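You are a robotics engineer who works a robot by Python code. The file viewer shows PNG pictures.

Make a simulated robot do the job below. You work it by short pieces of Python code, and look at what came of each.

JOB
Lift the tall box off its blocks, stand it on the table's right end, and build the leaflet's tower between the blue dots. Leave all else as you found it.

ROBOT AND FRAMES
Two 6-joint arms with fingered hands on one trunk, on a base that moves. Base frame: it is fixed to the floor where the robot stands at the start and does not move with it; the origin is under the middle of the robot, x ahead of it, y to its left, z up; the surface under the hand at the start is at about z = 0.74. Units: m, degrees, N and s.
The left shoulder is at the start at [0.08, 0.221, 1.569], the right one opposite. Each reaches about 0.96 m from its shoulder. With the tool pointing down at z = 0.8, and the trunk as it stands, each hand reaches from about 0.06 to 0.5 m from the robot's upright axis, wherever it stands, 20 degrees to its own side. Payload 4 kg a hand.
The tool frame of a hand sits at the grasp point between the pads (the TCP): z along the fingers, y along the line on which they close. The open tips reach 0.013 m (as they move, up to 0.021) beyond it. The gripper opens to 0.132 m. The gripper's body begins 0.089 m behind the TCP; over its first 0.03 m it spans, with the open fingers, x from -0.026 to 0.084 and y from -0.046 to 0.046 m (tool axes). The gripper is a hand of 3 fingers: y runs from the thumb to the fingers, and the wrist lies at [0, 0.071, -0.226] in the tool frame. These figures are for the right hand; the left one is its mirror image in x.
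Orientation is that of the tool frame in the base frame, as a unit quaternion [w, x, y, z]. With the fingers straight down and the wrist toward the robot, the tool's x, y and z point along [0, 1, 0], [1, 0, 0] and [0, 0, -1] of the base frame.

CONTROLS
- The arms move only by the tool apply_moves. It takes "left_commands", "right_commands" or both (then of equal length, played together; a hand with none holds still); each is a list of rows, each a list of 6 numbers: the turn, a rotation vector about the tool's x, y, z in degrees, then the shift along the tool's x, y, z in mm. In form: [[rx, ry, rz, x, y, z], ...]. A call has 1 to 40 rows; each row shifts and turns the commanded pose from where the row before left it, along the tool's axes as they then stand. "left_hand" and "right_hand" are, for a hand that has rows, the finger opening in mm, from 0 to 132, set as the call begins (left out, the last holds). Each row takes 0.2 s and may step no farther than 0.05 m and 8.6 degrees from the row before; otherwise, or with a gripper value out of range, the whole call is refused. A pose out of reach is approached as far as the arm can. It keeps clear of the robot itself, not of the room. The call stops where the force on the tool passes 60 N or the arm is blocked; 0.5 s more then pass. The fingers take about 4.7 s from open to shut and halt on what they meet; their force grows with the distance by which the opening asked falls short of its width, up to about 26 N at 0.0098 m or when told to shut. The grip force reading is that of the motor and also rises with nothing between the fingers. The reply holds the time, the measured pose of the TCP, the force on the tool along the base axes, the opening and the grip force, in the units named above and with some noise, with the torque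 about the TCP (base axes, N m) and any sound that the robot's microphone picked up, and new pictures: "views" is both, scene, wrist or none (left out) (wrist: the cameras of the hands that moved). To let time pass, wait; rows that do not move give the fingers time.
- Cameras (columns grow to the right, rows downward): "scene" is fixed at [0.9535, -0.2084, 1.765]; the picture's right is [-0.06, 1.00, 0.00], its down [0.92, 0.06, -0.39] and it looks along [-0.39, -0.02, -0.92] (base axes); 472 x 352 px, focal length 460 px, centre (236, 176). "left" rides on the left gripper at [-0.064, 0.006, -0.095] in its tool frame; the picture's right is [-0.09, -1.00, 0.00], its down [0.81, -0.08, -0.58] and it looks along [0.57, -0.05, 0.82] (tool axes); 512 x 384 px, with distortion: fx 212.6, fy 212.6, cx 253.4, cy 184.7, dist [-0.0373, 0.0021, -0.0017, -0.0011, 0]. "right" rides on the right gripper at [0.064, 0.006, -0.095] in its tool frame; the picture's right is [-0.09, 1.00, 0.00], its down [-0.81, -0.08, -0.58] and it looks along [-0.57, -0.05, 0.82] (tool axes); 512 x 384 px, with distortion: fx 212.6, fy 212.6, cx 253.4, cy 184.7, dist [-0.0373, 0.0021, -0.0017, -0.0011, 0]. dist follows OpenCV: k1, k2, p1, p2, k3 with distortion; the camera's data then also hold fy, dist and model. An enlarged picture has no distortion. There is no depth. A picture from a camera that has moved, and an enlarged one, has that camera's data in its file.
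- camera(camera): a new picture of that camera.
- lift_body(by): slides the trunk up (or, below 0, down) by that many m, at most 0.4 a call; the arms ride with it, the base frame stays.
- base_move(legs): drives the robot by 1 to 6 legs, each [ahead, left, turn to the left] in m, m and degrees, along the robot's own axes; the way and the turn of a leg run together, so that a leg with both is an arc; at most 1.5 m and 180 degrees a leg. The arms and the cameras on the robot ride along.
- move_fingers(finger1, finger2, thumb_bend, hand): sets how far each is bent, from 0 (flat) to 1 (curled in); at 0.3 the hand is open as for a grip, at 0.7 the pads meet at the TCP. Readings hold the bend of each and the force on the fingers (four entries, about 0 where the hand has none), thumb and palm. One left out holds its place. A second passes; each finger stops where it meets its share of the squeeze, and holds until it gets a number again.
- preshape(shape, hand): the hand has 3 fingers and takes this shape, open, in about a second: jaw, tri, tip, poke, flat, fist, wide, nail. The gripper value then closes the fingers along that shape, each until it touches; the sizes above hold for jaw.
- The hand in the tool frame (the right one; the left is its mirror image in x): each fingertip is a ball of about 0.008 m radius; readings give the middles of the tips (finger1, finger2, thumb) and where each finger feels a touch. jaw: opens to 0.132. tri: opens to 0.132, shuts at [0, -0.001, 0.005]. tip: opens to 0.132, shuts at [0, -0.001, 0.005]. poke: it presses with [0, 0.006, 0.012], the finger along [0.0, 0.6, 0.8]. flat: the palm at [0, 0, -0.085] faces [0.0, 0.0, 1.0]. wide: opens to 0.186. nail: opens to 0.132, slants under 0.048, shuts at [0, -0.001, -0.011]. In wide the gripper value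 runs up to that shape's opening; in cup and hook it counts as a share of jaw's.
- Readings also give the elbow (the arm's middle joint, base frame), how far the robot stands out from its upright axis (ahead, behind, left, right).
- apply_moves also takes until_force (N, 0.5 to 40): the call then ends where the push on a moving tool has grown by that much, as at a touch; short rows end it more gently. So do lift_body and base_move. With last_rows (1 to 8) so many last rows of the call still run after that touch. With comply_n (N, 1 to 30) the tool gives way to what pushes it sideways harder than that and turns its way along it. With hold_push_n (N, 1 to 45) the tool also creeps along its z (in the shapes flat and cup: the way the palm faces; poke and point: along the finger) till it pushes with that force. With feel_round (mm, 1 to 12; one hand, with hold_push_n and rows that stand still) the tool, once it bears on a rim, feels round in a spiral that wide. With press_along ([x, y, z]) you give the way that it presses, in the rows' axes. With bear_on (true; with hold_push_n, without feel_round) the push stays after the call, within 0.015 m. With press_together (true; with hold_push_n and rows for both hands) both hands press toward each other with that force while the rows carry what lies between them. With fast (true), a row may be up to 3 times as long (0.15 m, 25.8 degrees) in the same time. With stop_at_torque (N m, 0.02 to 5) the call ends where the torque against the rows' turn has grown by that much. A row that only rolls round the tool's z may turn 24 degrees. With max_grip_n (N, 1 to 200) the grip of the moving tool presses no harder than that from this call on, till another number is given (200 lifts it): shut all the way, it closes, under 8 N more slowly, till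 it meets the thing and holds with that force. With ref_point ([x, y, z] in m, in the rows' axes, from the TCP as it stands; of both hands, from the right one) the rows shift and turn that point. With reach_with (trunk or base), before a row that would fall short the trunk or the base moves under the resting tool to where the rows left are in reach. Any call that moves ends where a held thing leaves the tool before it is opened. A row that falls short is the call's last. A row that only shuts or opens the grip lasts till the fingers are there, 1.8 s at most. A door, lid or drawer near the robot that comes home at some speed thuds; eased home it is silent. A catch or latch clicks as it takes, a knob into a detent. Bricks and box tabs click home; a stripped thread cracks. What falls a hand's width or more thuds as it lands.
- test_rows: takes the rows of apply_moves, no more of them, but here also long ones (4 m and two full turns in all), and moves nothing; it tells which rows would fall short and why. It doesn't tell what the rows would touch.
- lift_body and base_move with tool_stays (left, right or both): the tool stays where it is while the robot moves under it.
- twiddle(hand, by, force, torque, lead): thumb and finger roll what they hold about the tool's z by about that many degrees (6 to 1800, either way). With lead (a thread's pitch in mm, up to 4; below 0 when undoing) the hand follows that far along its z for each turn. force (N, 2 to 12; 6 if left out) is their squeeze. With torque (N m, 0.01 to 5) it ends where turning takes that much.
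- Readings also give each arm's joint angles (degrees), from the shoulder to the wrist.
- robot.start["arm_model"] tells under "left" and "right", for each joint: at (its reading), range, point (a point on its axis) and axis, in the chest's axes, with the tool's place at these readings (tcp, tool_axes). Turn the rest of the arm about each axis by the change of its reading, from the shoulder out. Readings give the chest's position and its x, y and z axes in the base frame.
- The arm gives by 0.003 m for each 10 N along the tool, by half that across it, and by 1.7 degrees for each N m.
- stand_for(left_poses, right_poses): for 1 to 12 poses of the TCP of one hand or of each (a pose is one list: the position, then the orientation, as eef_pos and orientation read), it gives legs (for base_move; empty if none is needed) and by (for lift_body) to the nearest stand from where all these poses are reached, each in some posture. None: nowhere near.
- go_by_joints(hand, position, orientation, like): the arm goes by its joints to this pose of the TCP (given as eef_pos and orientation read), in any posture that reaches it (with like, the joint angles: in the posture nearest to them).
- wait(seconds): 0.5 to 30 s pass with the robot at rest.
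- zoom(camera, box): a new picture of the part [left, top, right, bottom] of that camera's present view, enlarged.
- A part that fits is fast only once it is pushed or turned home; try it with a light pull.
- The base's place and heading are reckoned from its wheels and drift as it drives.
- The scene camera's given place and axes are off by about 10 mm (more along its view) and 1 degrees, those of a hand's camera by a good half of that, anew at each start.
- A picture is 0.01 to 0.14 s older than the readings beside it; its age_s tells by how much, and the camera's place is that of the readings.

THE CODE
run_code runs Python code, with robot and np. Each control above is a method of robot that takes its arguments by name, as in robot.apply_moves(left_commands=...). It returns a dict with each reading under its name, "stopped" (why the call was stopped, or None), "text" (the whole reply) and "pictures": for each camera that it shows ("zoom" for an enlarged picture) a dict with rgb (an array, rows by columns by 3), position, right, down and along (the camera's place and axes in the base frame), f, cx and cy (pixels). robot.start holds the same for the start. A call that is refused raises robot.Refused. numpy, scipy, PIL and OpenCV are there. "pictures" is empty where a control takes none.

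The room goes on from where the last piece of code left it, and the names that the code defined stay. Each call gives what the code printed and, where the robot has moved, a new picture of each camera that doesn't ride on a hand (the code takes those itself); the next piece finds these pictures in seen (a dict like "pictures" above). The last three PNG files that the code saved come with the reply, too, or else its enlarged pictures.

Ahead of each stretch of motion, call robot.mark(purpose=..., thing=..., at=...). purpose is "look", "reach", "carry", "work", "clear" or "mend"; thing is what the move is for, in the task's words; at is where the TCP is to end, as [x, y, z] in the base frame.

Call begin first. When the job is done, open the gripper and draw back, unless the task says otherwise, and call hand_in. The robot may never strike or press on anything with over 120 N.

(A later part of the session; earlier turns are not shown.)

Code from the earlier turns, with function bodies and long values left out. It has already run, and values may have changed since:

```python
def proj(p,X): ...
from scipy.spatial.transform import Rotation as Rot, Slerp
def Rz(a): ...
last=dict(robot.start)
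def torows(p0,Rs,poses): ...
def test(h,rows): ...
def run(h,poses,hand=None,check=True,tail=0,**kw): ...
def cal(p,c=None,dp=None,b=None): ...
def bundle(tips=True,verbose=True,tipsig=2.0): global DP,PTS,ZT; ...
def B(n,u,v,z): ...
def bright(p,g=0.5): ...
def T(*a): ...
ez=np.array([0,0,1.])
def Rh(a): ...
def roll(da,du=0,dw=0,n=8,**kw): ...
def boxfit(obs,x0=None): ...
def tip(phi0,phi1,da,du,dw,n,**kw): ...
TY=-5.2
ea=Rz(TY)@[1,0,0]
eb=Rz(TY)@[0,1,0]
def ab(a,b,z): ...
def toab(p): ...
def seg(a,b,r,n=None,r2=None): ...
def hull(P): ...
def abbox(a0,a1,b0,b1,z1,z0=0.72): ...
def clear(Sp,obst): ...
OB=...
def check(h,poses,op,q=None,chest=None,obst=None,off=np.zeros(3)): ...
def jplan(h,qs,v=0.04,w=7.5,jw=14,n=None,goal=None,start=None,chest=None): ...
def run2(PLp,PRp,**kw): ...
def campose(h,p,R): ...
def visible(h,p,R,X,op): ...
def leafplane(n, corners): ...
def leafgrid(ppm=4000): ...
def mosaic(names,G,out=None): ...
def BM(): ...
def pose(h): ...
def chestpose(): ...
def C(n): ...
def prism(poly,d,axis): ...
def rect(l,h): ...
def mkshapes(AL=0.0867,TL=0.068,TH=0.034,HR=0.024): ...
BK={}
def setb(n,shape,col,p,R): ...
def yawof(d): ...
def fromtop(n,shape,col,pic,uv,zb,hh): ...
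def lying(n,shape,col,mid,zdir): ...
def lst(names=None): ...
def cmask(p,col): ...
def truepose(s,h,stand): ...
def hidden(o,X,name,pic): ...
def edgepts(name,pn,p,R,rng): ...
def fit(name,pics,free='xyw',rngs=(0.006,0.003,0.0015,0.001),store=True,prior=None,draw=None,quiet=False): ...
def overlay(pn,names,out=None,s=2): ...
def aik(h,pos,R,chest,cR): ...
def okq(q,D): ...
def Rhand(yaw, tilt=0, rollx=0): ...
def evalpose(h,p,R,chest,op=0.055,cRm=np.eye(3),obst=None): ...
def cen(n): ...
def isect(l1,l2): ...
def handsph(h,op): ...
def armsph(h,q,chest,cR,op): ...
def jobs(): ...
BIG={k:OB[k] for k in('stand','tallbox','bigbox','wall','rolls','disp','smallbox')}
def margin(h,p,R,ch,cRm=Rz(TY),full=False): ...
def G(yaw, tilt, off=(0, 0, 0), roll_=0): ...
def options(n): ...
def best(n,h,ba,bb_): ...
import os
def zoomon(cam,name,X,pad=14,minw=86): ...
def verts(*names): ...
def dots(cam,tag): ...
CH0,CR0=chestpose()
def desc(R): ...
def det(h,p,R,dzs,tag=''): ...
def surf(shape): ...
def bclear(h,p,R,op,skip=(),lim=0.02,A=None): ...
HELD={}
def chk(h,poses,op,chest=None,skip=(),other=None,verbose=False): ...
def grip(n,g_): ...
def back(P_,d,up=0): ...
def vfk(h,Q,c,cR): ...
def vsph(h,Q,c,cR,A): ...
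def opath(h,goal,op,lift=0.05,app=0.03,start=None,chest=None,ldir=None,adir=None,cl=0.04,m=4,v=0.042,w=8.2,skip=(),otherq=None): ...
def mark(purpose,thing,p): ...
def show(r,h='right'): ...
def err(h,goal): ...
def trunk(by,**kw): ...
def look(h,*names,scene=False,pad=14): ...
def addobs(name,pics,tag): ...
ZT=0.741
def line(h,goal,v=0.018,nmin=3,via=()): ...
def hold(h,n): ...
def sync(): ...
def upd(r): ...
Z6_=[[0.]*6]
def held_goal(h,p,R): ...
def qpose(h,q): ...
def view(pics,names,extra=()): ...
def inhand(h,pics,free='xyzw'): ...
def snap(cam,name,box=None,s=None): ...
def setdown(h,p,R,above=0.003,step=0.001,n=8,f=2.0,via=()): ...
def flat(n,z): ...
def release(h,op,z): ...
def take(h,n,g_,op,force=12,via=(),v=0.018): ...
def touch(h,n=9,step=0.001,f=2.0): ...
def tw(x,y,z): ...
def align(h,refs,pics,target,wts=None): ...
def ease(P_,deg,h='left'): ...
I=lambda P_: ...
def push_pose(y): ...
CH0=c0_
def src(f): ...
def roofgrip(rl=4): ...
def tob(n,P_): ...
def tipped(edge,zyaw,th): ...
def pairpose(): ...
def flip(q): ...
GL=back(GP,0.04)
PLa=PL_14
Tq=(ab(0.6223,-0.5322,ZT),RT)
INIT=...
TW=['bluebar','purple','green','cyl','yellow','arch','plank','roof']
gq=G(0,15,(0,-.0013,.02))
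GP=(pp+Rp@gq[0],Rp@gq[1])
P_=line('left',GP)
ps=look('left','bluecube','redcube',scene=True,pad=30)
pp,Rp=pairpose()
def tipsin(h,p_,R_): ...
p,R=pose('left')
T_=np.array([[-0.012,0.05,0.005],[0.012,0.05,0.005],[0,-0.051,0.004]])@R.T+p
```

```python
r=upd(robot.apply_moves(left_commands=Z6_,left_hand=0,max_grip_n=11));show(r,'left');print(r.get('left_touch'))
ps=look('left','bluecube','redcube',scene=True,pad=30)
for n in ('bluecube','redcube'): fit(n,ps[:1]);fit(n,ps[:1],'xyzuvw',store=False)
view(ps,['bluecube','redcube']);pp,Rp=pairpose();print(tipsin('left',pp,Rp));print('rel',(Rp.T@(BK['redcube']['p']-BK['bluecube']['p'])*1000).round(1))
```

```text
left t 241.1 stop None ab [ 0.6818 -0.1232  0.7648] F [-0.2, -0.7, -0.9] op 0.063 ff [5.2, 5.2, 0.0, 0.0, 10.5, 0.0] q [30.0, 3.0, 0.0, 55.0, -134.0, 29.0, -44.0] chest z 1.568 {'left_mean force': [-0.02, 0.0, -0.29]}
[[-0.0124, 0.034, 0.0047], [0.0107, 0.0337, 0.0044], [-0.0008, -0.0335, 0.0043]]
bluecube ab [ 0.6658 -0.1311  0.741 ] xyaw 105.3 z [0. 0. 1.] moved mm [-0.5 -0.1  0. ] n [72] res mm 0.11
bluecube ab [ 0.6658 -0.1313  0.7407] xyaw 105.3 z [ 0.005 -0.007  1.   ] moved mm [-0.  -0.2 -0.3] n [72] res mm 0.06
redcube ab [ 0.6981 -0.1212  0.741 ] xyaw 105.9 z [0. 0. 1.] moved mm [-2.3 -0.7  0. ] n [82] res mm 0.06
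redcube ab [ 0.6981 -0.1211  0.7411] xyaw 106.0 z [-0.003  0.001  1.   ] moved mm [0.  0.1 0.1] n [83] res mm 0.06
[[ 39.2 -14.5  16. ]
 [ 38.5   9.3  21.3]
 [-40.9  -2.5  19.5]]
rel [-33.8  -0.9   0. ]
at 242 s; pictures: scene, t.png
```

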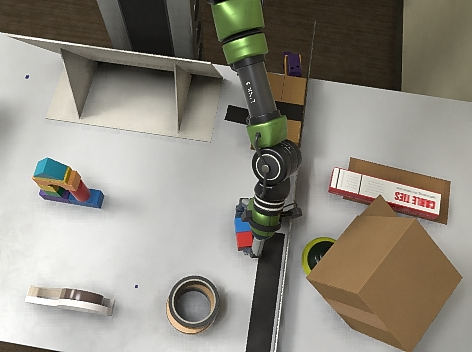

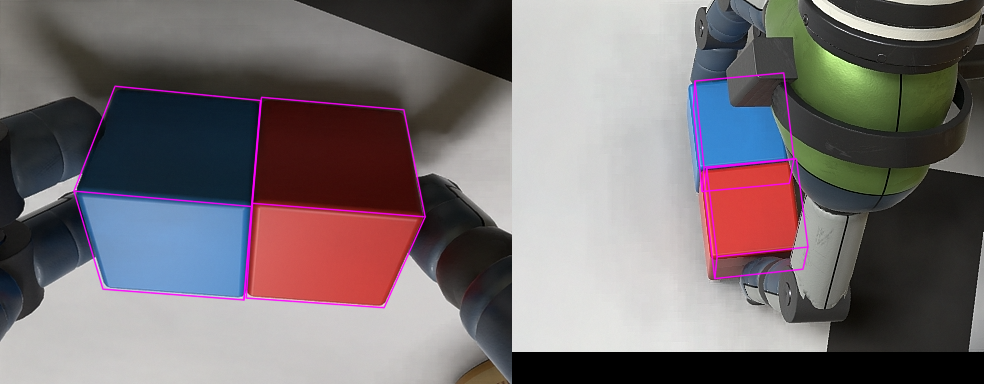

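```python
p,R=pose('left');CUB={n:(R.T@(BK[n]['p']-p),R.T@BK[n]['R'],BK[n]['col']) for n in ('bluecube','redcube')}
for n in CUB: del BK[n]
setb('pair','bar','blue',pp,Rp);hold('left','pair')
GQ=held_goal('left',*Tq);gh=(GQ[0]+ez*0.032-ea*0.014,GQ[1]);print(toab(GQ[0]),bclear('left',*GQ,0.064,('pair',)))
Q2MIN=-8
PLb=opath2('left',gh,0.065,f0=True,init=INIT,m=6,lift=0.04,app=0.05,adir=eb,cl=0.03,v=0.036,w=7.5)
chk('left',PLb,0.065,verbose=True)
print([desc(R) for p,R in PLb],[round(np.degrees(np.arccos(-R[2,2]))) for p,R in PLb])
print(test('left',torows(*pose('left'),PLb))['text'])
```

```text
[ 0.619  -0.5314  0.7643] {'green': 3.9, 'plank': 18.2, 'yellow': 10.9, 'purple': 2.9, 'bluebar': 14.0, 'cyl': 19.1, 'arch': 16.4, 'roof': 17.2}
1 [ 0.6824 -0.1229  0.7737] [ 29.   3.   0.  58.  43. -30. 139.]
2 [ 0.6841 -0.1237  0.7942] [ 29.   0.   0.  64.  40. -33. 143.]
3 [ 0.6961 -0.1304  0.8253] [ 29.  -3.   0.  72.  45. -35. 139.]
4 [ 0.7123 -0.1385  0.8497] [ 29.  -6.   0.  77.  54. -33. 130.]
5 [ 0.73   -0.1474  0.8726] [ 28.  -7.   0.  80.  64. -31. 123.]
6 [ 0.7498 -0.159   0.8915] [ 25.  -8.   0.  81.  73. -26. 120.]
7 [ 0.7694 -0.172   0.9011] [ 21.  -8.   0.  81.  79. -17. 122.]
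8 [ 0.7834 -0.1829  0.9041] [ 16.  -8.   0.  80.  80.  -7. 124.]
9 [ 0.7931 -0.1936  0.9069] [  10.   -8.    0.   80. -100.   -3.  -53.]
10 [ 0.799  -0.2053  0.9106] [  5.  -8.   0.  80. -99. -13. -51.]
11 [ 0.8    -0.2179  0.9132] [ -1.  -8.   0.  79. -96. -23. -48.]
12 [ 0.7952 -0.2311  0.9127] [ -6.  -8.   0.  79. -93. -33. -46.]
13 [ 0.7847 -0.2454  0.9076] [-11.  -8.   0.  78. -88. -43. -43.]
14 [ 0.7688 -0.2628  0.8976] [-17.  -8.   0.  77. -82. -53. -41.]
15 [ 0.7485 -0.2861  0.8835] [-23.  -7.   0.  76. -74. -62. -39.]
16 [ 0.7242 -0.3071  0.8674] [-28.  -6.   0.  75. -67. -69. -38.]
17 [ 0.6955 -0.3215  0.8514] [-31.  -6.   0.  75. -59. -75. -40.]
18 [ 0.6647 -0.3328  0.8375] [-32.  -7.   0.  76. -51. -79. -42.]
19 [ 0.6336 -0.3464  0.8258] [-34.  -7.   0.  77. -44. -83. -44.]
20 [ 0.6044 -0.365   0.8162] [-36.  -7.   0.  77. -37. -86. -46.]
21 [ 0.5835 -0.3922  0.807 ] [-39.  -5.   0.  74. -32. -89. -45.]
22 [ 0.5842 -0.4266  0.7983] [-44.   0.   0.  67. -30. -90. -39.]
23 [ 0.5943 -0.4608  0.7939] [-48.   6.   0.  59. -31. -90. -31.]
24 [ 0.603  -0.4957  0.7937] [-52.  12.   0.  50. -32. -90. -25.]
25 [ 0.6054 -0.5194  0.7952] [-55.  16.   0.  45. -32. -89. -21.]
26 [ 0.605  -0.5314  0.7963] [-56.  18.   0.  41. -31. -89. -20.]
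left 26 rows Dmax 0.6974 w -90.0 -3.0 r -53.0 143.0 dq 179.0 clear mm {'table': (17, 1), 'stand': (21, 21), 'rolls': (31, 9), 'held-table': (9, 1), 'held-rolls': (28, 9), 'green': (16, 26), 'yellow': (18, 25), 'held-green': (16, 25), 'held-yellow': (17, 26), 'held-purple': (17, 25), 'held-bluebar': (17, 25), 'held-cyl': (18, 25)}
['y-165', 'y-165', 'y-168', 'y-169', 'y-168', 'y-163', 'y-155', 'y-150', 'y-145', 'y-139', 'y-133', 'y-125', 'y-118', 'y-111', 'y-105', 'y-102', 'y-99', 'y-97', 'y-95', 'y-94', 'y-92', 'y-91', 'y-90', 'y-90', 'y-90', 'y-90'] [15, 15, 16, 21, 26, 33, 36, 38, 39, 40, 42, 44, 44, 43, 41, 36, 30, 24, 17, 11, 8, 8, 10, 13, 14, 15]
every row is in reach
left fingertips at the last pose, as now bent (base frame): [[0.541, -0.622, 0.79], [0.564, -0.624, 0.796], [0.559, -0.543, 0.793]]
at 244 s; pictures: scene
```

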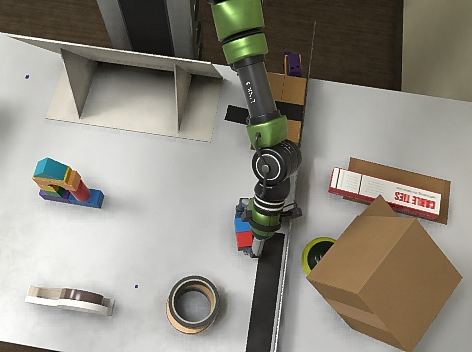

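```python
mark('carry','red cube and blue cube',GQ[0])
run('left',PLb);err('left',gh);sync()
def cubes_on():
    global PAIR
    p,R=pose('left');PAIR=BK.pop('pair')
    for n,(tp,tR,col) in CUB.items(): setb(n,'cube',col,p+R@tp,R@tR)
def cubes_off():
    for n in CUB: del BK[n]
    BK['pair']=PAIR
def measure_pair():
    sync();cubes_on();ps=look('left','bluecube','redcube','bluebar','purple','green','cyl',scene=True);res=[]
    for pn in ps:
        o=[fit(m,[pn],'xy',store=False,rngs=(0.004,0.002,0.001),prior=[.003]*7)[0]-BK[m]['p'] for m in ('bluebar','purple','green')]
        cs=[fit(n,[pn],store=False,rngs=(0.004,0.002,0.001))[0] for n in CUB]
        res.append(np.mean(cs,0)-np.median(o,0));print(pn,'to go',(toab(Tq[0]-res[-1])*1000).round(1))
    view(ps,['bluecube','redcube','bluebar','purple','green']);cubes_off();return res
res=measure_pair()
```

```text
26 rows
left t 250.6 stop None ab [ 0.6052 -0.5338  0.7965] F [0.4, 0.0, 0.0] op 0.063 ff [5.3, 5.2, 0.1, 0.0, 10.5, 0.0] q [-56.0, 17.0, 0.0, 42.0, -31.0, -89.0, -19.0] chest z 1.5686 {}
  err mm [ 0.2 -2.4  0.2] deg [ 0.1 -0.4  0.3]
Traceback (most recent call last):
  File "code52", line 13, in look
    NP[0]+=1;out=[zoomon(h,f'{h[0].upper()}{NP[0]}',verts(*names),pad)] if h else []
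                  ~~~~~~^^^^^^^^^^^^^^^^^^^^^^^^^^^^^^^^^^^^^^^^^^^^^^
  File "code45", line 8, in zoomon
    m=np.clip(m,[w/2,h_/2],[W-w/2,H-h_/2]);snap(cam,name,[int(max(0,m[0]-w/2)),int(max(0,m[1]-h_/2)),int(m[0]+w/2),int(m[1]+h_/2)]);os.remove(name+'.png');return name
                                           ~~~~^^^^^^^^^^^^^^^^^^^^^^^^^^^^^^^^^^^^^^^^^^^^^^^^^^^^^^^^^^^^^^^^^^^^^^^^^^^^^^^^^^^^
  File "code61", line 13, in snap
    last[cam+'_eef_pos']=list((np.array(last[cam+'_eef_pos'])+p['position']-R@CT[cam]['position'])/2);last[cam+'_orientation']=R2q(R);FUSED[cam]=last['t'];sync()
                                                                                                                                                           ~~~~^^
  File "code54", line 7, in sync
    for h,(n,tp,tR) in HELD.items():p,R=pose(h);BK[n].update(p=p+R@tp,R=R@tR)
                                                ~~^^^
KeyError: 'pair'
at 251 s; pictures: scene, 462_zoom.png
```

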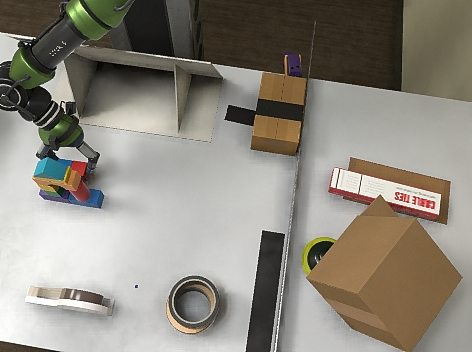

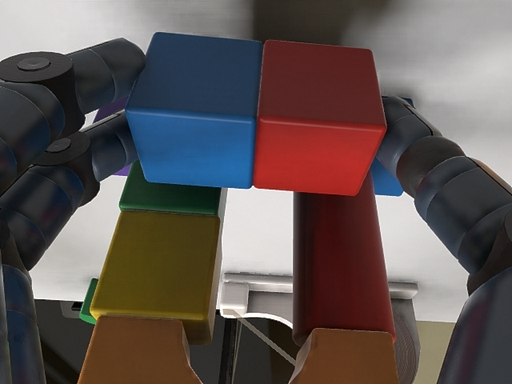

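```python
cubes_off()
def measure_pair():
    sync();ps=look('left','pair','bluebar','purple','green','cyl','yellow',scene=True);sync();cubes_on();res=[]
    try:
        for pn in ps:
            refs=('green','yellow','arch') if pn[0]=='L' else ('bluebar','arch')
            o=[fit(m,[pn],'xyz' if pn[0]=='L' else 'xy',store=False,rngs=(0.004,0.002,0.001),prior=[.003]*7)[0]-BK[m]['p'] for m in refs]
            cs=[fit(n,[pn],'xyzw' if pn[0]=='L' else 'xy',store=False,rngs=(0.004,0.002,0.001))[0] for n in CUB]
            res.append(np.mean(cs,0)-np.median(o,0));print(pn,'to go',(toab(Tq[0]-res[-1])*1000).round(1))
        view(ps,['bluecube','redcube','bluebar','purple','green','yellow'])
    finally: cubes_off()
    return res
res=measure_pair()
c,cR=chestpose()
print('right at dz .03',{k:round(v*1000) for k,v in clear(armsph('right',last['right_joint angles'],c-ez*0.03,cR,0.05),OB).items() if v<0.15})
p,R=pose('left')
for dz in (0.02,0.024,0.028):
    chk('left',[(p-ez*dz,R),GQ],0.064,chest=c-ez*dz,verbose=True)
```

```text
green ab [ 0.6581 -0.5655  0.765 ] xyaw 90.3 z [0. 0. 1.] moved mm [-0.1 -3.  -9.5] n [10] res mm 0.06
yellow ab [ 0.6644 -0.5643  0.8044] xyaw 89.9 z [0. 0. 1.] moved mm [ 5.8 -2.7 -3.6] n [57] res mm 0.12
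arch ab [ 0.658  -0.5322  0.842 ] xyaw -90.7 z [0. 0. 1.] moved mm [-0.7  0.7  0.5] n [64] res mm 0.28
bluecube ab [ 0.6097 -0.552   0.7731] xyaw 180.0 z [-0.009 -0.002  1.   ] moved mm [ 0.4 -0.1 -0.4] n [72] res mm 0.06
redcube ab [ 0.6078 -0.5182  0.7738] xyaw 180.2 z [-0.009 -0.002  1.   ] moved mm [-0.3 -0.1  0.3] n [71] res mm 0.05
L86 to go [ 13.4  -0.2 -36. ]
bluebar ab [ 0.6593 -0.4981  0.741 ] xyaw 90.2 z [0. 0. 1.] moved mm [ 0.  -0.1  0. ] n [31] res mm 0.08
arch ab [ 0.6589 -0.5329  0.8415] xyaw -90.7 z [0. 0. 1.] moved mm [ 0.2 -0.   0. ] n [86] res mm 0.14
bluecube ab [ 0.6115 -0.5522  0.7735] xyaw 180.1 z [-0.009 -0.002  1.   ] moved mm [ 2.2 -0.4  0. ] n [17] res mm 0.06
redcube ab [ 0.6103 -0.5178  0.7735] xyaw 180.8 z [-0.009 -0.002  1.   ] moved mm [2.2 0.2 0. ] n [32] res mm 0.11
S86 to go [ 11.5   2.8 -32.5]
right at dz .03 {'stand': 123, 'disp': 55, 'tallbox': 126}
1 [ 0.6052 -0.5342  0.7768] [-56.  18.   0.  41. -31. -89. -19.]
2 [ 0.619  -0.5314  0.7643] [-54.  23.   0.  31. -32. -83. -18.]
left 2 rows Dmax 0.7115 w -89.0 -83.0 r -19.0 -18.0 dq 10.0 clear mm {'table': (8, 2), 'stand': (21, 1), 'green': (4, 2), 'purple': (3, 2), 'held-green': (2, 2), 'held-purple': (4, 2), 'held-bluebar': (4, 2), 'held-cyl': (4, 2), 'held-table': (0, 2), 'plank': (18, 2), 'yellow': (11, 2), 'bluebar': (14, 2), 'cyl': (19, 2), 'arch': (16, 2), 'roof': (17, 2)}
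1 [ 0.6052 -0.5342  0.7728] [-56.  18.   0.  41. -31. -89. -19.]
2 [ 0.619  -0.5314  0.7643] [-54.  21.   0.  34. -32. -85. -19.]
left 2 rows Dmax 0.7083 w -89.0 -85.0 r -19.0 -19.0 dq 7.0 clear mm {'table': (8, 2), 'stand': (20, 1), 'green': (4, 2), 'purple': (3, 2), 'held-green': (2, 2), 'held-purple': (4, 2), 'held-bluebar': (4, 2), 'held-cyl': (4, 2), 'held-table': (0, 2), 'plank': (18, 2), 'yellow': (11, 2), 'bluebar': (14, 2), 'cyl': (19, 2), 'arch': (16, 2), 'roof': (17, 2)}
1 [ 0.6052 -0.5342  0.7688] [-56.  18.   0.  41. -31. -89. -19.]
2 [ 0.619  -0.5314  0.7643] [-54.  20.   0.  36. -32. -86. -19.]
left 2 rows Dmax 0.7051 w -89.0 -86.0 r -19.0 -19.0 dq 5.0 clear mm {'table': (8, 2), 'stand': (20, 1), 'green': (4, 2), 'purple': (3, 2), 'held-green': (2, 2), 'held-purple': (4, 2), 'held-bluebar': (4, 2), 'held-cyl': (4, 2), 'held-table': (0, 2), 'plank': (18, 2), 'yellow': (11, 2), 'bluebar': (14, 2), 'cyl': (19, 2), 'arch': (16, 2), 'roof': (17, 2)}
at 254 s; pictures: t.png
```

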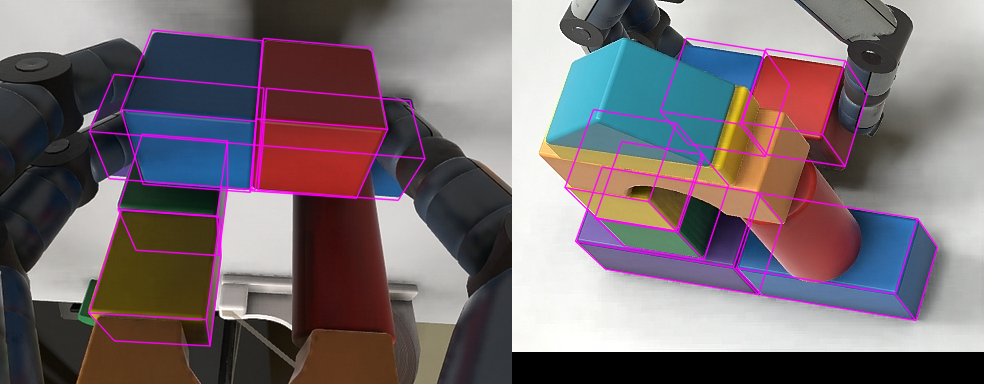

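```python
trunk(-0.026);sync();print(toab(pose('left')[0]),toab(pose('right')[0]))
res=measure_pair()
```

```text
left t 256.5 stop None ab [ 0.6055 -0.5346  0.7715] F [0.6, 0.2, -0.8] op 0.063 ff [5.3, 5.2, 0.0, 0.0, 10.5, 0.1] q [-56.0, 17.0, 0.0, 43.0, -31.0, -90.0, -19.0] chest z 1.5419 {}
right t 256.5 stop None ab [ 0.9312 -0.6662  0.925 ] F [0.1, -0.3, 0.8] op 0.0501 ff [0.0, 0.1, 0.0, 0.1, 0.1, 0.0] q [-2.0, 24.0, 0.0, 60.0, -21.0, -46.0, -125.0] chest z 1.5419 {}
[ 0.6055 -0.5346  0.7715] [ 0.9312 -0.6662  0.925 ]
green ab [ 0.6656 -0.5655  0.7718] xyaw 90.3 z [0. 0. 1.] moved mm [ 7.3 -3.  -2.7] n [25] res mm 0.1
yellow ab [ 0.6638 -0.5635  0.8064] xyaw 89.9 z [0. 0. 1.] moved mm [ 5.1 -2.  -1.6] n [37] res mm 0.07
arch ab [ 0.6606 -0.5319  0.8425] xyaw -90.7 z [0. 0. 1.] moved mm [1.9 1.  1. ] n [54] res mm 0.25
bluecube ab [ 0.6098 -0.5517  0.7483] xyaw 180.0 z [-0.007 -0.001  1.   ] moved mm [ 0.3 -0.1 -0.2] n [74] res mm 0.11
redcube ab [ 0.6079 -0.5179  0.749 ] xyaw 180.4 z [-0.007 -0.001  1.   ] moved mm [-0.5 -0.1  0.5] n [84] res mm 0.06
L87 to go [18.5  0.7 -9.3]
bluebar ab [ 0.6593 -0.4981  0.741 ] xyaw 90.2 z [0. 0. 1.] moved mm [ 0.  -0.1  0. ] n [31] res mm 0.07
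arch ab [ 0.6589 -0.533   0.8415] xyaw -90.7 z [0. 0. 1.] moved mm [ 0.2 -0.1  0. ] n [86] res mm 0.13
bluecube ab [ 0.6123 -0.5517  0.7485] xyaw 180.0 z [-0.007 -0.001  1.   ] moved mm [ 2.8 -0.1  0. ] n [13] res mm 0.05
redcube ab [ 0.6111 -0.5177  0.7485] xyaw 180.7 z [-0.007 -0.001  1.   ] moved mm [2.7 0.1 0. ] n [29] res mm 0.08
S87 to go [10.7  2.4 -7.5]
at 258 s; pictures: scene, t.png
```

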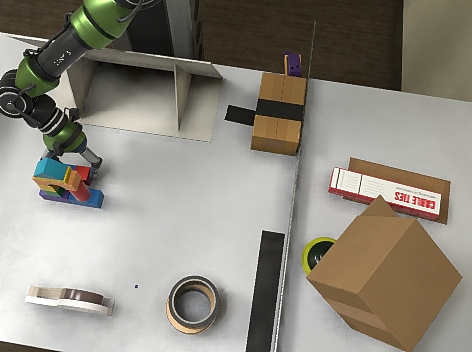

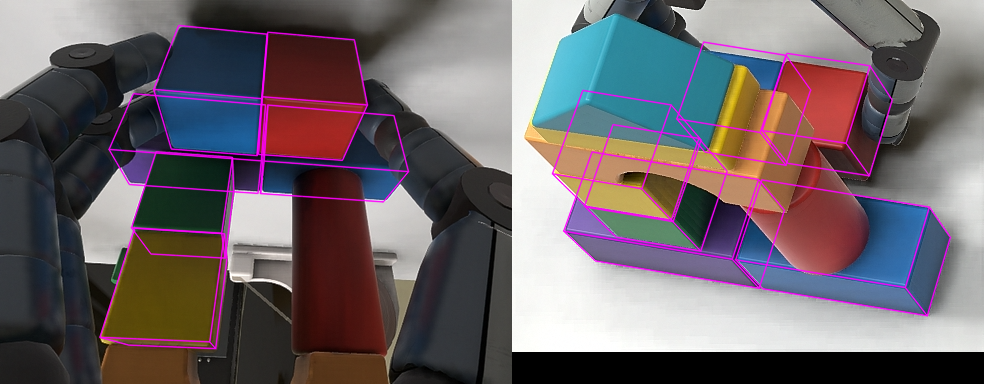

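```python
p0,Rs=pose('left');gR=held_goal('left',*Tq)[1]
gl=(p0+ea*0.0100+eb*0.0024-ez*0.004,gR)
run('left',line('left',gl,v=0.006));err('left',gl)
res=measure_pair();os.rename('t.png','t1.png')
snap('left','z',[130,110,390,305])
```

```text
4 rows
left t 261.3 stop None ab [ 0.6153 -0.5315  0.7683] F [0.5, 0.3, -0.4] op 0.063 ff [5.4, 5.2, 0.0, 0.0, 10.5, 0.0] q [-55.0, 19.0, 0.0, 39.0, -32.0, -88.0, -20.0] chest z 1.542 {}
  err mm [-0.3  0.1  0.5] deg [0.1 0.1 0.3]
green ab [ 0.668  -0.5677  0.7689] xyaw 90.3 z [0. 0. 1.] moved mm [ 9.7 -5.2 -5.6] n [17] res mm 0.03
yellow ab [ 0.6583 -0.5647  0.8067] xyaw 89.9 z [0. 0. 1.] moved mm [-0.3 -3.2 -1.3] n [22] res mm 0.07
arch ab [ 0.6606 -0.5324  0.842 ] xyaw -90.7 z [0. 0. 1.] moved mm [1.9 0.5 0.5] n [51] res mm 0.21
bluecube ab [ 0.6189 -0.5491  0.7439] xyaw 179.9 z [ 0.002 -0.001  1.   ] moved mm [ 0.1 -0.1 -0.1] n [71] res mm 0.06
redcube ab [ 0.617  -0.5154  0.7446] xyaw 180.3 z [ 0.002 -0.001  1.   ] moved mm [-0.7 -0.2  0.6] n [84] res mm 0.05
L88 to go [ 6.6 -2.9 -4.5]
bluebar ab [ 0.6593 -0.4981  0.741 ] xyaw 90.2 z [0. 0. 1.] moved mm [ 0.1 -0.1  0. ] n [31] res mm 0.07
arch ab [ 0.6589 -0.533   0.8415] xyaw -90.7 z [0. 0. 1.] moved mm [ 0.2 -0.1  0. ] n [82] res mm 0.08
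bluecube ab [ 0.6212 -0.549   0.744 ] xyaw 180.0 z [ 0.002 -0.001  1.   ] moved mm [2.3 0.  0. ] n [3] res mm 0.03
redcube ab [ 0.6201 -0.5149  0.744 ] xyaw 180.7 z [ 0.002 -0.001  1.   ] moved mm [2.3 0.3 0. ] n [20] res mm 0.04
S88 to go [ 1.8 -0.3 -3. ]
at 264 s; pictures: scene, t1.png, z.png
```

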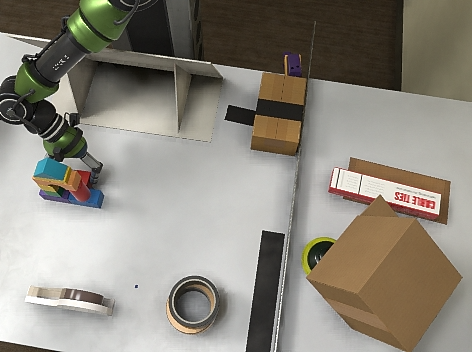

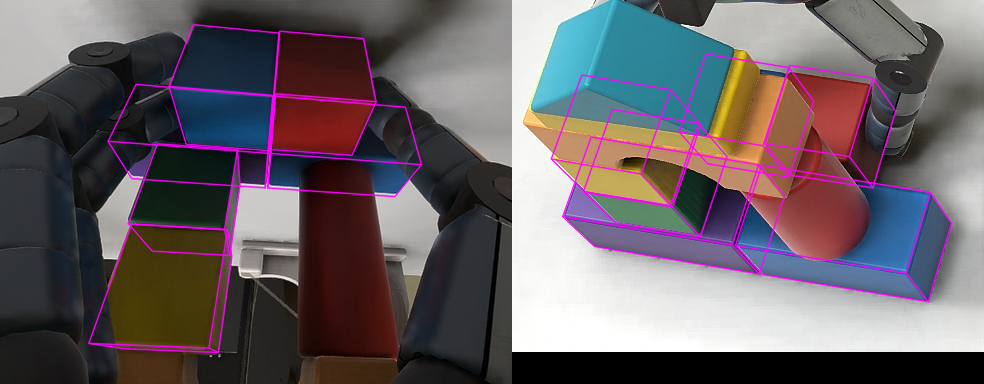

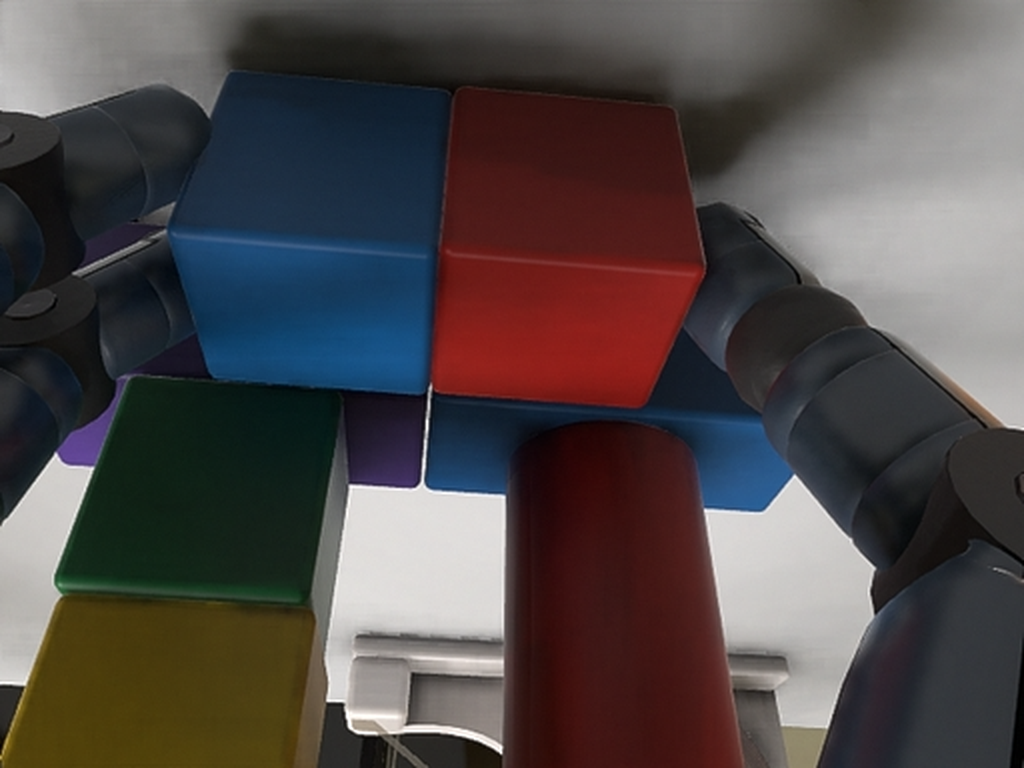

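```python
p0,Rs=pose('left')
r=run('left',[(p0+ea*0.0008*min(i,2)-ez*0.0007*i,Rs) for i in range(1,12)],until_force=2.5);sync()
res=measure_pair()
```

```text
11 rows
left t 267.8 stop stopped in row 8 (left hand): the force on the tool changed by as much ab [ 0.6167 -0.5295  0.7638] F [0.4, -0.4, -0.2] op 0.063 ff [6.0, 5.6, 0.0, 0.0, 11.4, 0.0] q [-55.0, 20.0, 0.0, 37.0, -32.0, -86.0, -19.0] chest z 1.542 {}
green ab [ 0.6685 -0.566   0.7705] xyaw 90.3 z [0. 0. 1.] moved mm [10.3 -3.5 -4. ] n [16] res mm 0.04
yellow ab [ 0.6957 -0.567   0.7964] xyaw 89.9 z [0. 0. 1.] moved mm [ 37.1  -5.5 -11.6] n [38] res mm 0.08
arch ab [ 0.6608 -0.5309  0.8425] xyaw -90.7 z [0. 0. 1.] moved mm [2.1 2.  1. ] n [38] res mm 0.05
bluecube ab [ 0.6208 -0.547   0.7411] xyaw 180.5 z [ 0.002 -0.001  1.   ] moved mm [0.1 0.4 0.3] n [45] res mm 0.05
redcube ab [ 0.6192 -0.5133  0.7415] xyaw 180.5 z [ 0.002 -0.002  1.   ] moved mm [-0.3  0.3  0.6] n [84] res mm 0.06
L89 to go [12.6 -5.6 -4.3]
bluebar ab [ 0.6593 -0.4981  0.741 ] xyaw 90.2 z [0. 0. 1.] moved mm [ 0.1 -0.   0. ] n [31] res mm 0.07
arch ab [ 0.6588 -0.533   0.8415] xyaw -90.7 z [0. 0. 1.] moved mm [ 0.2 -0.1  0. ] n [84] res mm 0.09
bluecube ab [ 0.6206 -0.5474  0.7408] xyaw 180.1 z [ 0.002 -0.002  1.   ] moved mm [0. 0. 0.] n [0] res mm 0.0
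redcube ab [ 0.6214 -0.5151  0.7408] xyaw 180.7 z [ 0.002 -0.002  1.   ] moved mm [ 1.9 -1.4  0. ] n [21] res mm 0.09
S89 to go [ 1.4 -1.   0.2]
at 269 s; pictures: scene, t.png
```

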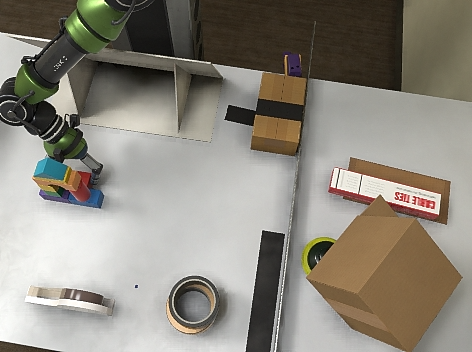

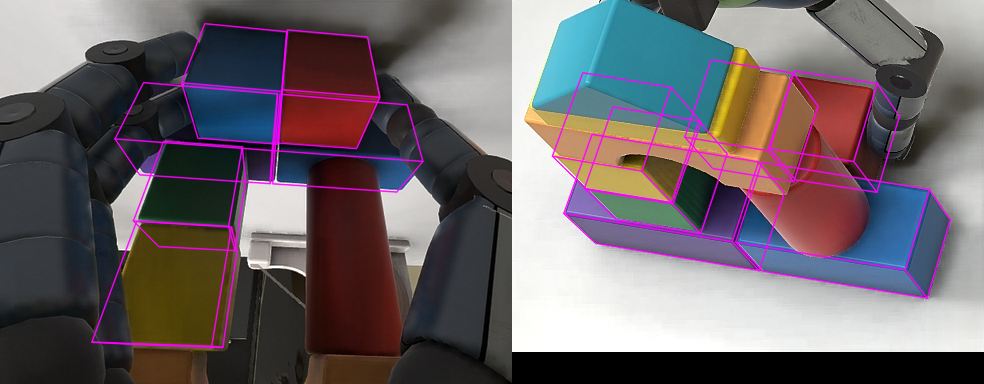

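```python
mark('clear','red cube and blue cube',pose('left')[0]+ez*0.06)
r=upd(robot.apply_moves(left_commands=Z6_,left_hand=82));show(r,'left');print(last['left_fingertips'])
cubes_on();del HELD['left']
for n in CUB: flat(n,ZT)
ps=look('left','bluecube','redcube','bluebar','purple','green','cyl','yellow',scene=True)
for n in CUB: fit(n,ps[:1],rngs=(0.004,0.002,0.001))
d_=fit('redcube',ps[1:],'xy',store=False,rngs=(0.004,0.002,0.001))[0]-BK['redcube']['p'];print(toab(d_))
view(ps,['bluecube','redcube']);print(BIG.keys())
pr_=look('right','half',pad=20);fit('half',pr_,store=False);os.rename('t.png','t1.png');view(pr_,['half'])
```

```text
left t 270.4 stop None ab [ 0.6174 -0.532   0.7634] F [0.6, 0.4, 1.4] op 0.0808 ff [0.1, 0.0, 0.1, 0.0, 0.0, 0.0] q [-55.0, 20.0, 0.0, 37.0, -32.0, -86.0, -19.0] chest z 1.542 {'left_mean force': [-0.11, -0.12, 0.23]}
[[-0.0122, 0.0482, 0.0039], [0.0114, 0.0494, 0.0044], [-0.0004, -0.0499, 0.004]]
bluecube ab [ 0.6207 -0.5485  0.741 ] xyaw 180.4 z [0. 0. 1.] moved mm [-0.5  1.1  0. ] n [52] res mm 0.06
redcube ab [ 0.6195 -0.5148  0.741 ] xyaw 180.6 z [0. 0. 1.] moved mm [-0.5  1.   0. ] n [84] res mm 0.06
redcube ab [ 0.6215 -0.5149  0.741 ] xyaw 180.6 z [0. 0. 1.] moved mm [ 2.  -0.1  0. ] n [32] res mm 0.03
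[ 0.002  -0.0001  0.    ]
dict_keys(['stand', 'tallbox', 'bigbox', 'wall', 'rolls', 'disp', 'smallbox'])
half ab [ 0.9212 -0.6589  0.7578] xyaw 53.4 z [ 0.803 -0.596  0.   ] moved mm [-2.4 -0.7  0. ] n [71] res mm 0.09
at 270 s; pictures: scene, t1.png, t.png
```

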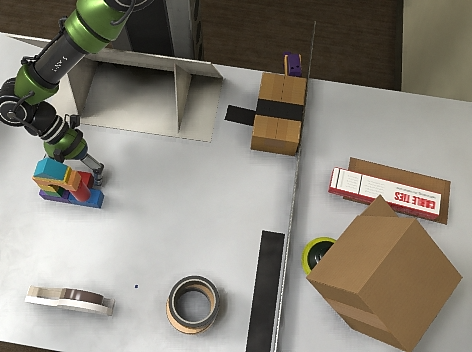

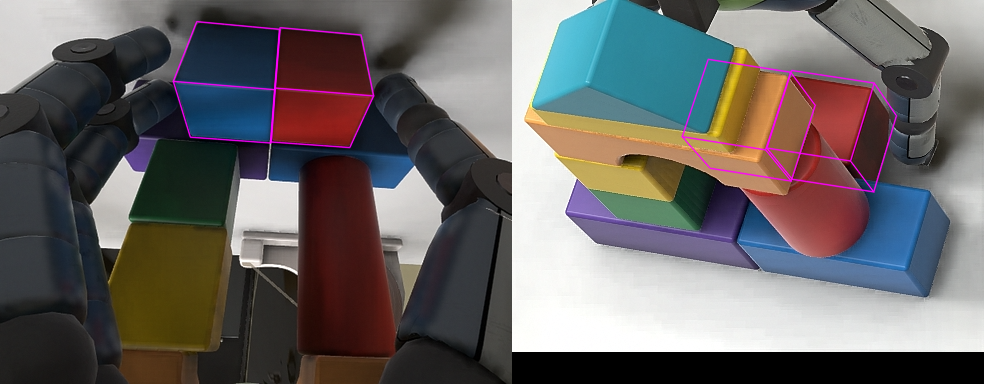

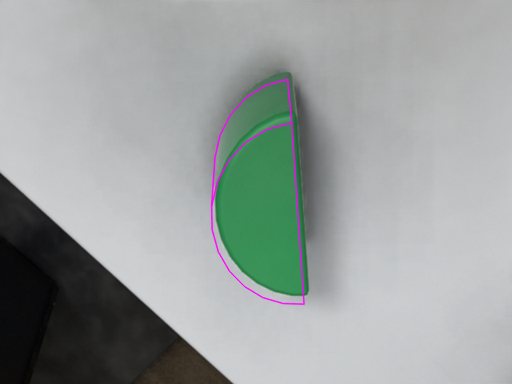

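```python
for n in CUB: BK[n]['p']=BK[n]['p']+d_
fit('half',pr_)
def halfgrip(t,rl,hf=0.025):
    b=BK['half'];z=b['R'][:,2];y=yawof(-z)-TY
    R=Rot.from_rotvec(np.cross(ez,-z)*np.radians(rl)).as_matrix()@Rhand(y,t,0)
    m=b['p']*[1,1,0]+z*0.012+ez*(ZT+hf+0.02*np.tan(np.radians(rl)))
    return m-R@[0,0,0.0045],R
BIG['tower']=hull(verts(*TW)[::2])
def ev(h,P_,dzs):
    o=[]
    for dz in dzs:
        m,q,cl=margin(h,*P_,CH0-ez*dz,CR0,True)
        if q is not None:o.append((min((q[3]-14)/14,cl/0.03,(-q[5]-5)/10,(115+q[5])/6),dz,round(q[3]),round(q[5]),round(q[6]),round(cl*1000)))
    return max(o) if o else (-9,)
DZ=np.round(np.arange(0,0.2,0.005),3)
for t in (0,-8,-15):
  for rl in (0,-8,-15):
    P_=halfgrip(t,rl);g=tob('half',P_);print('tilt',t,'roll',rl,'pick',ev('right',P_,DZ));res_=[]
    for a in (0.78,0.82,0.86,0.90):
      for b in (-0.66,-0.70,-0.74,-0.78):
        for y in (160,170,180,190,200):
          Tt=tipped(ab(a,b,ZT+0.001),y-180,43);Pt=(Tt[0]+Tt[1]@g[0],Tt[1]@g[1]);e1=ev('right',Pt,DZ[::2])
          if e1[0]<0:continue
          e2=ev('right',(ab(a,b,0.759)+0.012*Rz(y+TY)[:,0],Rhand(y-90,-15,0)),[e1[1]])
          res_.append((round(min(e1[0],e2[0]),2),a,b,y,e1[1:],e2[1:]))
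    for x in sorted(res_)[::-1][:3]:print('    ',x)
```

```text
half ab [ 0.9212 -0.6589  0.7578] xyaw 53.4 z [ 0.803 -0.596  0.   ] moved mm [-2.4 -0.7  0. ] n [71] res mm 0.09
tilt 0 roll 0 pick (1.3499999999999968, np.float64(0.195), 48, -55, -124, 40)
     (np.float64(0.56), 0.86, -0.7, 200, (np.float64(0.06), 22, -50, 29, 21), (np.float64(0.06), 34, -46, -68, 53))
     (np.float64(0.5), 0.82, -0.7, 190, (np.float64(0.03), 21, -49, 15, 17), (np.float64(0.03), 31, -51, -54, 59))
     (0.48, 0.82, -0.74, 180, (np.float64(0.03), 23, -47, 8, 15), (np.float64(0.03), 24, -53, -47, 54))
tilt 0 roll -8 pick (1.4645547645037016, np.float64(0.195), 37, -55, -129, 44)
     (np.float64(0.92), 0.86, -0.7, 200, (np.float64(0.05), 28, -39, 38, 28), (np.float64(0.05), 27, -43, -63, 53))
     (0.77, 0.78, -0.7, 200, (np.float64(0.01), 31, -44, 33, 23), (np.float64(0.01), 41, -44, -62, 50))
     (np.float64(0.74), 0.82, -0.66, 200, (np.float64(0.02), 24, -41, 26, 32), (np.float64(0.02), 25, -44, -54, 47))
tilt 0 roll -15 pick (-9,)
     (np.float64(1.05), 0.82, -0.7, 200, (np.float64(0.02), 31, -34, 43, 35), (np.float64(0.02), 29, -42, -59, 67))
     (1.01, 0.78, -0.7, 200, (np.float64(0.0), 32, -36, 39, 30), (np.float64(0.0), 35, -42, -58, 62))
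     (0.94, 0.78, -0.66, 200, (np.float64(0.0), 34, -32, 35, 28), (np.float64(0.0), 32, -45, -53, 35))
tilt -8 roll 0 pick (1.6290550742771241, np.float64(0.155), 44, -43, -121, 49)
     (np.float64(0.81), 0.86, -0.66, 200, (np.float64(0.07), 25, -51, 40, 25), (np.float64(0.07), 38, -51, -67, 34))
     (np.float64(0.63), 0.86, -0.7, 190, (np.float64(0.06), 23, -48, 32, 20), (np.float64(0.06), 28, -52, -57, 48))
     (0.46, 0.78, -0.74, 180, (np.float64(0.02), 25, -51, 24, 14), (np.float64(0.02), 39, -56, -52, 47))
tilt -8 roll -8 pick (2.098222759727764, np.float64(0.195), 47, -53, -131, 63)
     (1.1, 0.86, -0.66, 200, (np.float64(0.06), 30, -41, 49, 33), (np.float64(0.06), 32, -48, -63, 34))
     (0.74, 0.78, -0.7, 190, (np.float64(0.01), 30, -43, 36, 22), (np.float64(0.01), 37, -51, -53, 54))
     (0.73, 0.9, -0.66, 200, (np.float64(0.09), 32, -38, 56, 22), (np.float64(0.09), 26, -49, -65, 32))
tilt -8 roll -15 pick (np.float64(1.4632397179846548), np.float64(0.195), 34, -52, -134, 67)
     (1.13, 0.86, -0.66, 200, (np.float64(0.06), 36, -34, 64, 39), (np.float64(0.06), 32, -48, -63, 34))
     (1.01, 0.78, -0.7, 190, (np.float64(0.0), 31, -35, 43, 30), (np.float64(0.0), 30, -49, -49, 58))
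     (0.89, 0.82, -0.66, 200, (np.float64(0.03), 33, -36, 56, 27), (np.float64(0.03), 34, -47, -59, 47))
tilt -15 roll 0 pick (1.5992302096408098, np.float64(0.125), 38, -32, -118, 48)
     (0.61, 0.86, -0.66, 190, (np.float64(0.07), 26, -49, 41, 18), (np.float64(0.07), 32, -57, -57, 23))
     (0.55, 0.78, -0.74, 170, (np.float64(0.02), 23, -52, 23, 16), (np.float64(0.02), 33, -62, -43, 60))
     (0.29, 0.78, -0.66, 190, (np.float64(0.03), 26, -55, 36, 9), (np.float64(0.03), 45, -58, -55, 26))
tilt -15 roll -8 pick (1.9656026768516095, np.float64(0.16), 42, -42, -130, 59)
     (np.float64(0.65), 0.86, -0.66, 190, (np.float64(0.06), 30, -39, 50, 28), (np.float64(0.06), 23, -54, -52, 23))
     (0.64, 0.78, -0.7, 180, (np.float64(0.01), 28, -43, 37, 19), (np.float64(0.01), 31, -57, -44, 51))
     (np.float64(0.58), 0.82, -0.66, 190, (np.float64(0.03), 22, -45, 42, 26), (np.float64(0.03), 27, -53, -49, 38))
tilt -15 roll -15 pick (np.float64(2.0422837054743286), np.float64(0.195), 43, -51, -136, 68)
     (0.85, 0.82, -0.66, 190, (np.float64(0.03), 32, -35, 57, 26), (np.float64(0.03), 27, -53, -49, 38))
     (0.78, 0.78, -0.66, 190, (np.float64(0.01), 33, -37, 53, 23), (np.float64(0.01), 34, -54, -49, 26))
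     (0.68, 0.9, -0.66, 200, (np.float64(0.11), 36, -40, 82, 20), (np.float64(0.11), 39, -54, -72, 32))
at 270 s; pictures: none, as the robot has not moved
```

```python
t,rl=-8,-10
P_=halfgrip(t,rl);g=tob('half',P_)
for dz in (0.15,0.16,0.17,0.18):print(ev('right',P_,[dz]))
res_=[]
for a in np.arange(0.78,0.885,0.02):
  for b in np.arange(-0.72,-0.655,0.01):
    for y in (190,195,200,205,210,215):
      Tt=tipped(ab(a,b,ZT+0.001),y-180,44);Pt=(Tt[0]+Tt[1]@g[0],Tt[1]@g[1]);e1=ev('right',Pt,DZ[:18])
      if e1[0]<0:continue
      e2=ev('right',(ab(a,b,0.759)+0.006*Rz(y+TY)[:,0],Rhand(y-90,-15,0)),[e1[1]])
      res_.append((round(min(e1[0],e2[0]),2),round(a,2),round(b,2),y,e1[1:],e2[1:]))
for x in sorted(res_)[::-1][:8]:print('    ',x)
c,cR=chestpose();res2=[]
for a in (0.62,0.68,0.74,0.80):
  for b in (-0.32,-0.26,-0.20):
    for z in (1.0,1.04,1.08,1.12):
      for y in (-90,-110,-130):
       for e in (0,15,30):
        P2=ease((ab(a,b,z),Rhand(y)),e);q,D=aik('left',*P2,c,cR)
        if q is None or q[5]<-110:continue
        cl=min(clear(armsph('left',q,c-ez*0.15,cR,0.08),{**OB,'tower':BIG['tower']}).values())
        if cl>0.055:res2.append((round(np.linalg.norm(P2[0]-ab(0.6,-0.42,0.82))+abs(y+90)*0.001+abs(e-15)*0.001,3),a,b,z,y,e,q.round().tolist(),round(cl,3)))
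for x in sorted(res2)[:6]:print(x)
```

```text
(np.float64(0.52250462949097), 0.15, 21, -39, -125, 64)
(np.float64(1.0956780230062466), 0.16, 29, -44, -128, 64)
(np.float64(1.4718914260992015), 0.17, 35, -47, -129, 64)
(np.float64(1.771409112329221), 0.18, 39, -50, -130, 64)
     (np.float64(0.99), np.float64(0.86), np.float64(-0.66), 200, (np.float64(0.06), 31, -40, 51, 33), (np.float64(0.06), 28, -48, -61, 32))
     (0.97, np.float64(0.86), np.float64(-0.67), 200, (np.float64(0.06), 30, -41, 52, 29), (np.float64(0.06), 29, -47, -63, 40))
     (np.float64(0.91), np.float64(0.8), np.float64(-0.7), 190, (np.float64(0.015), 27, -42, 37, 28), (np.float64(0.015), 27, -49, -50, 65))
     (0.89, np.float64(0.8), np.float64(-0.68), 195, (np.float64(0.02), 29, -43, 41, 27), (np.float64(0.02), 33, -49, -55, 53))
     (0.87, np.float64(0.84), np.float64(-0.67), 200, (np.float64(0.045), 28, -43, 48, 26), (np.float64(0.045), 31, -47, -61, 42))
     (np.float64(0.87), np.float64(0.8), np.float64(-0.66), 195, (np.float64(0.015), 26, -42, 37, 32), (np.float64(0.015), 27, -49, -50, 37))
     (np.float64(0.86), np.float64(0.88), np.float64(-0.67), 200, (np.float64(0.075), 31, -40, 55, 29), (np.float64(0.075), 26, -47, -63, 40))
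     (0.85, np.float64(0.8), np.float64(-0.67), 195, (np.float64(0.02), 30, -41, 40, 26), (np.float64(0.02), 32, -49, -54, 45))
(np.float64(0.396), 0.62, -0.26, 1.12, -130, 30, [-21.0, -31.0, 0.0, 143.0, -49.0, -72.0, -101.0], 0.055)
at 270 s; pictures: none, as the robot has not moved
```

```python
res2=[];OBT={**OB,'tower':BIG['tower']}
for q1 in (-20,-10,0,10):
  for q2 in (20,28,36,44):
    for q4 in (45,60,75,90):
      for w_ in (-90,-105):
        q=np.array([q1,q2,0,q4,-40,w_,-65.]);cls=clear(armsph('left',q,c-ez*0.15,cR,0.08),OBT);cl=min(cls.values());P2=qpose('left',q)
        if cl>0.05:res2.append((round(np.linalg.norm(P2[0]-ab(0.6,-0.42,0.82)),3),q.tolist(),toab(P2[0]).round(2).tolist(),desc(P2[1]),round(np.degrees(np.arccos(-P2[1][2,2]))),round(cl,3),min(cls,key=cls.get)))
for x in sorted(res2)[:12]:print(x)
```

```text
(np.float64(0.466), [-20.0, 36.0, 0.0, 75.0, -40.0, -105.0, -65.0], [0.94, -0.4, 1.13], 'y-82', 25, 0.071, 'stand')
(np.float64(0.473), [-20.0, 44.0, 0.0, 60.0, -40.0, -105.0, -65.0], [0.96, -0.4, 1.13], 'y-82', 18, 0.099, 'disp')
(np.float64(0.497), [-10.0, 36.0, 0.0, 75.0, -40.0, -105.0, -65.0], [0.96, -0.28, 1.13], 'y-72', 25, 0.079, 'stand')
(np.float64(0.503), [-10.0, 44.0, 0.0, 60.0, -40.0, -105.0, -65.0], [0.98, -0.29, 1.13], 'y-72', 18, 0.103, 'disp')
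(np.float64(0.518), [-20.0, 36.0, 0.0, 75.0, -40.0, -90.0, -65.0], [0.99, -0.42, 1.16], 'y-93', 37, 0.071, 'stand')
(np.float64(0.523), [-20.0, 44.0, 0.0, 60.0, -40.0, -90.0, -65.0], [1.01, -0.42, 1.14], 'y-92', 30, 0.111, 'stand')
(np.float64(0.536), [0.0, 36.0, 0.0, 75.0, -40.0, -105.0, -65.0], [0.96, -0.17, 1.13], 'y-62', 25, 0.079, 'stand')
(np.float64(0.543), [0.0, 44.0, 0.0, 60.0, -40.0, -105.0, -65.0], [0.97, -0.17, 1.13], 'y-62', 18, 0.112, 'stand')
(np.float64(0.546), [-10.0, 36.0, 0.0, 75.0, -40.0, -90.0, -65.0], [1.01, -0.3, 1.16], 'y-83', 37, 0.079, 'stand')
(np.float64(0.552), [-10.0, 44.0, 0.0, 60.0, -40.0, -90.0, -65.0], [1.03, -0.3, 1.14], 'y-82', 30, 0.112, 'stand')
(np.float64(0.555), [-20.0, 36.0, 0.0, 90.0, -40.0, -105.0, -65.0], [0.96, -0.4, 1.24], 'y-85', 40, 0.071, 'stand')
(np.float64(0.565), [-20.0, 44.0, 0.0, 75.0, -40.0, -105.0, -65.0], [0.99, -0.41, 1.23], 'y-84', 33, 0.111, 'stand')
at 270 s; pictures: none, as the robot has not moved
```

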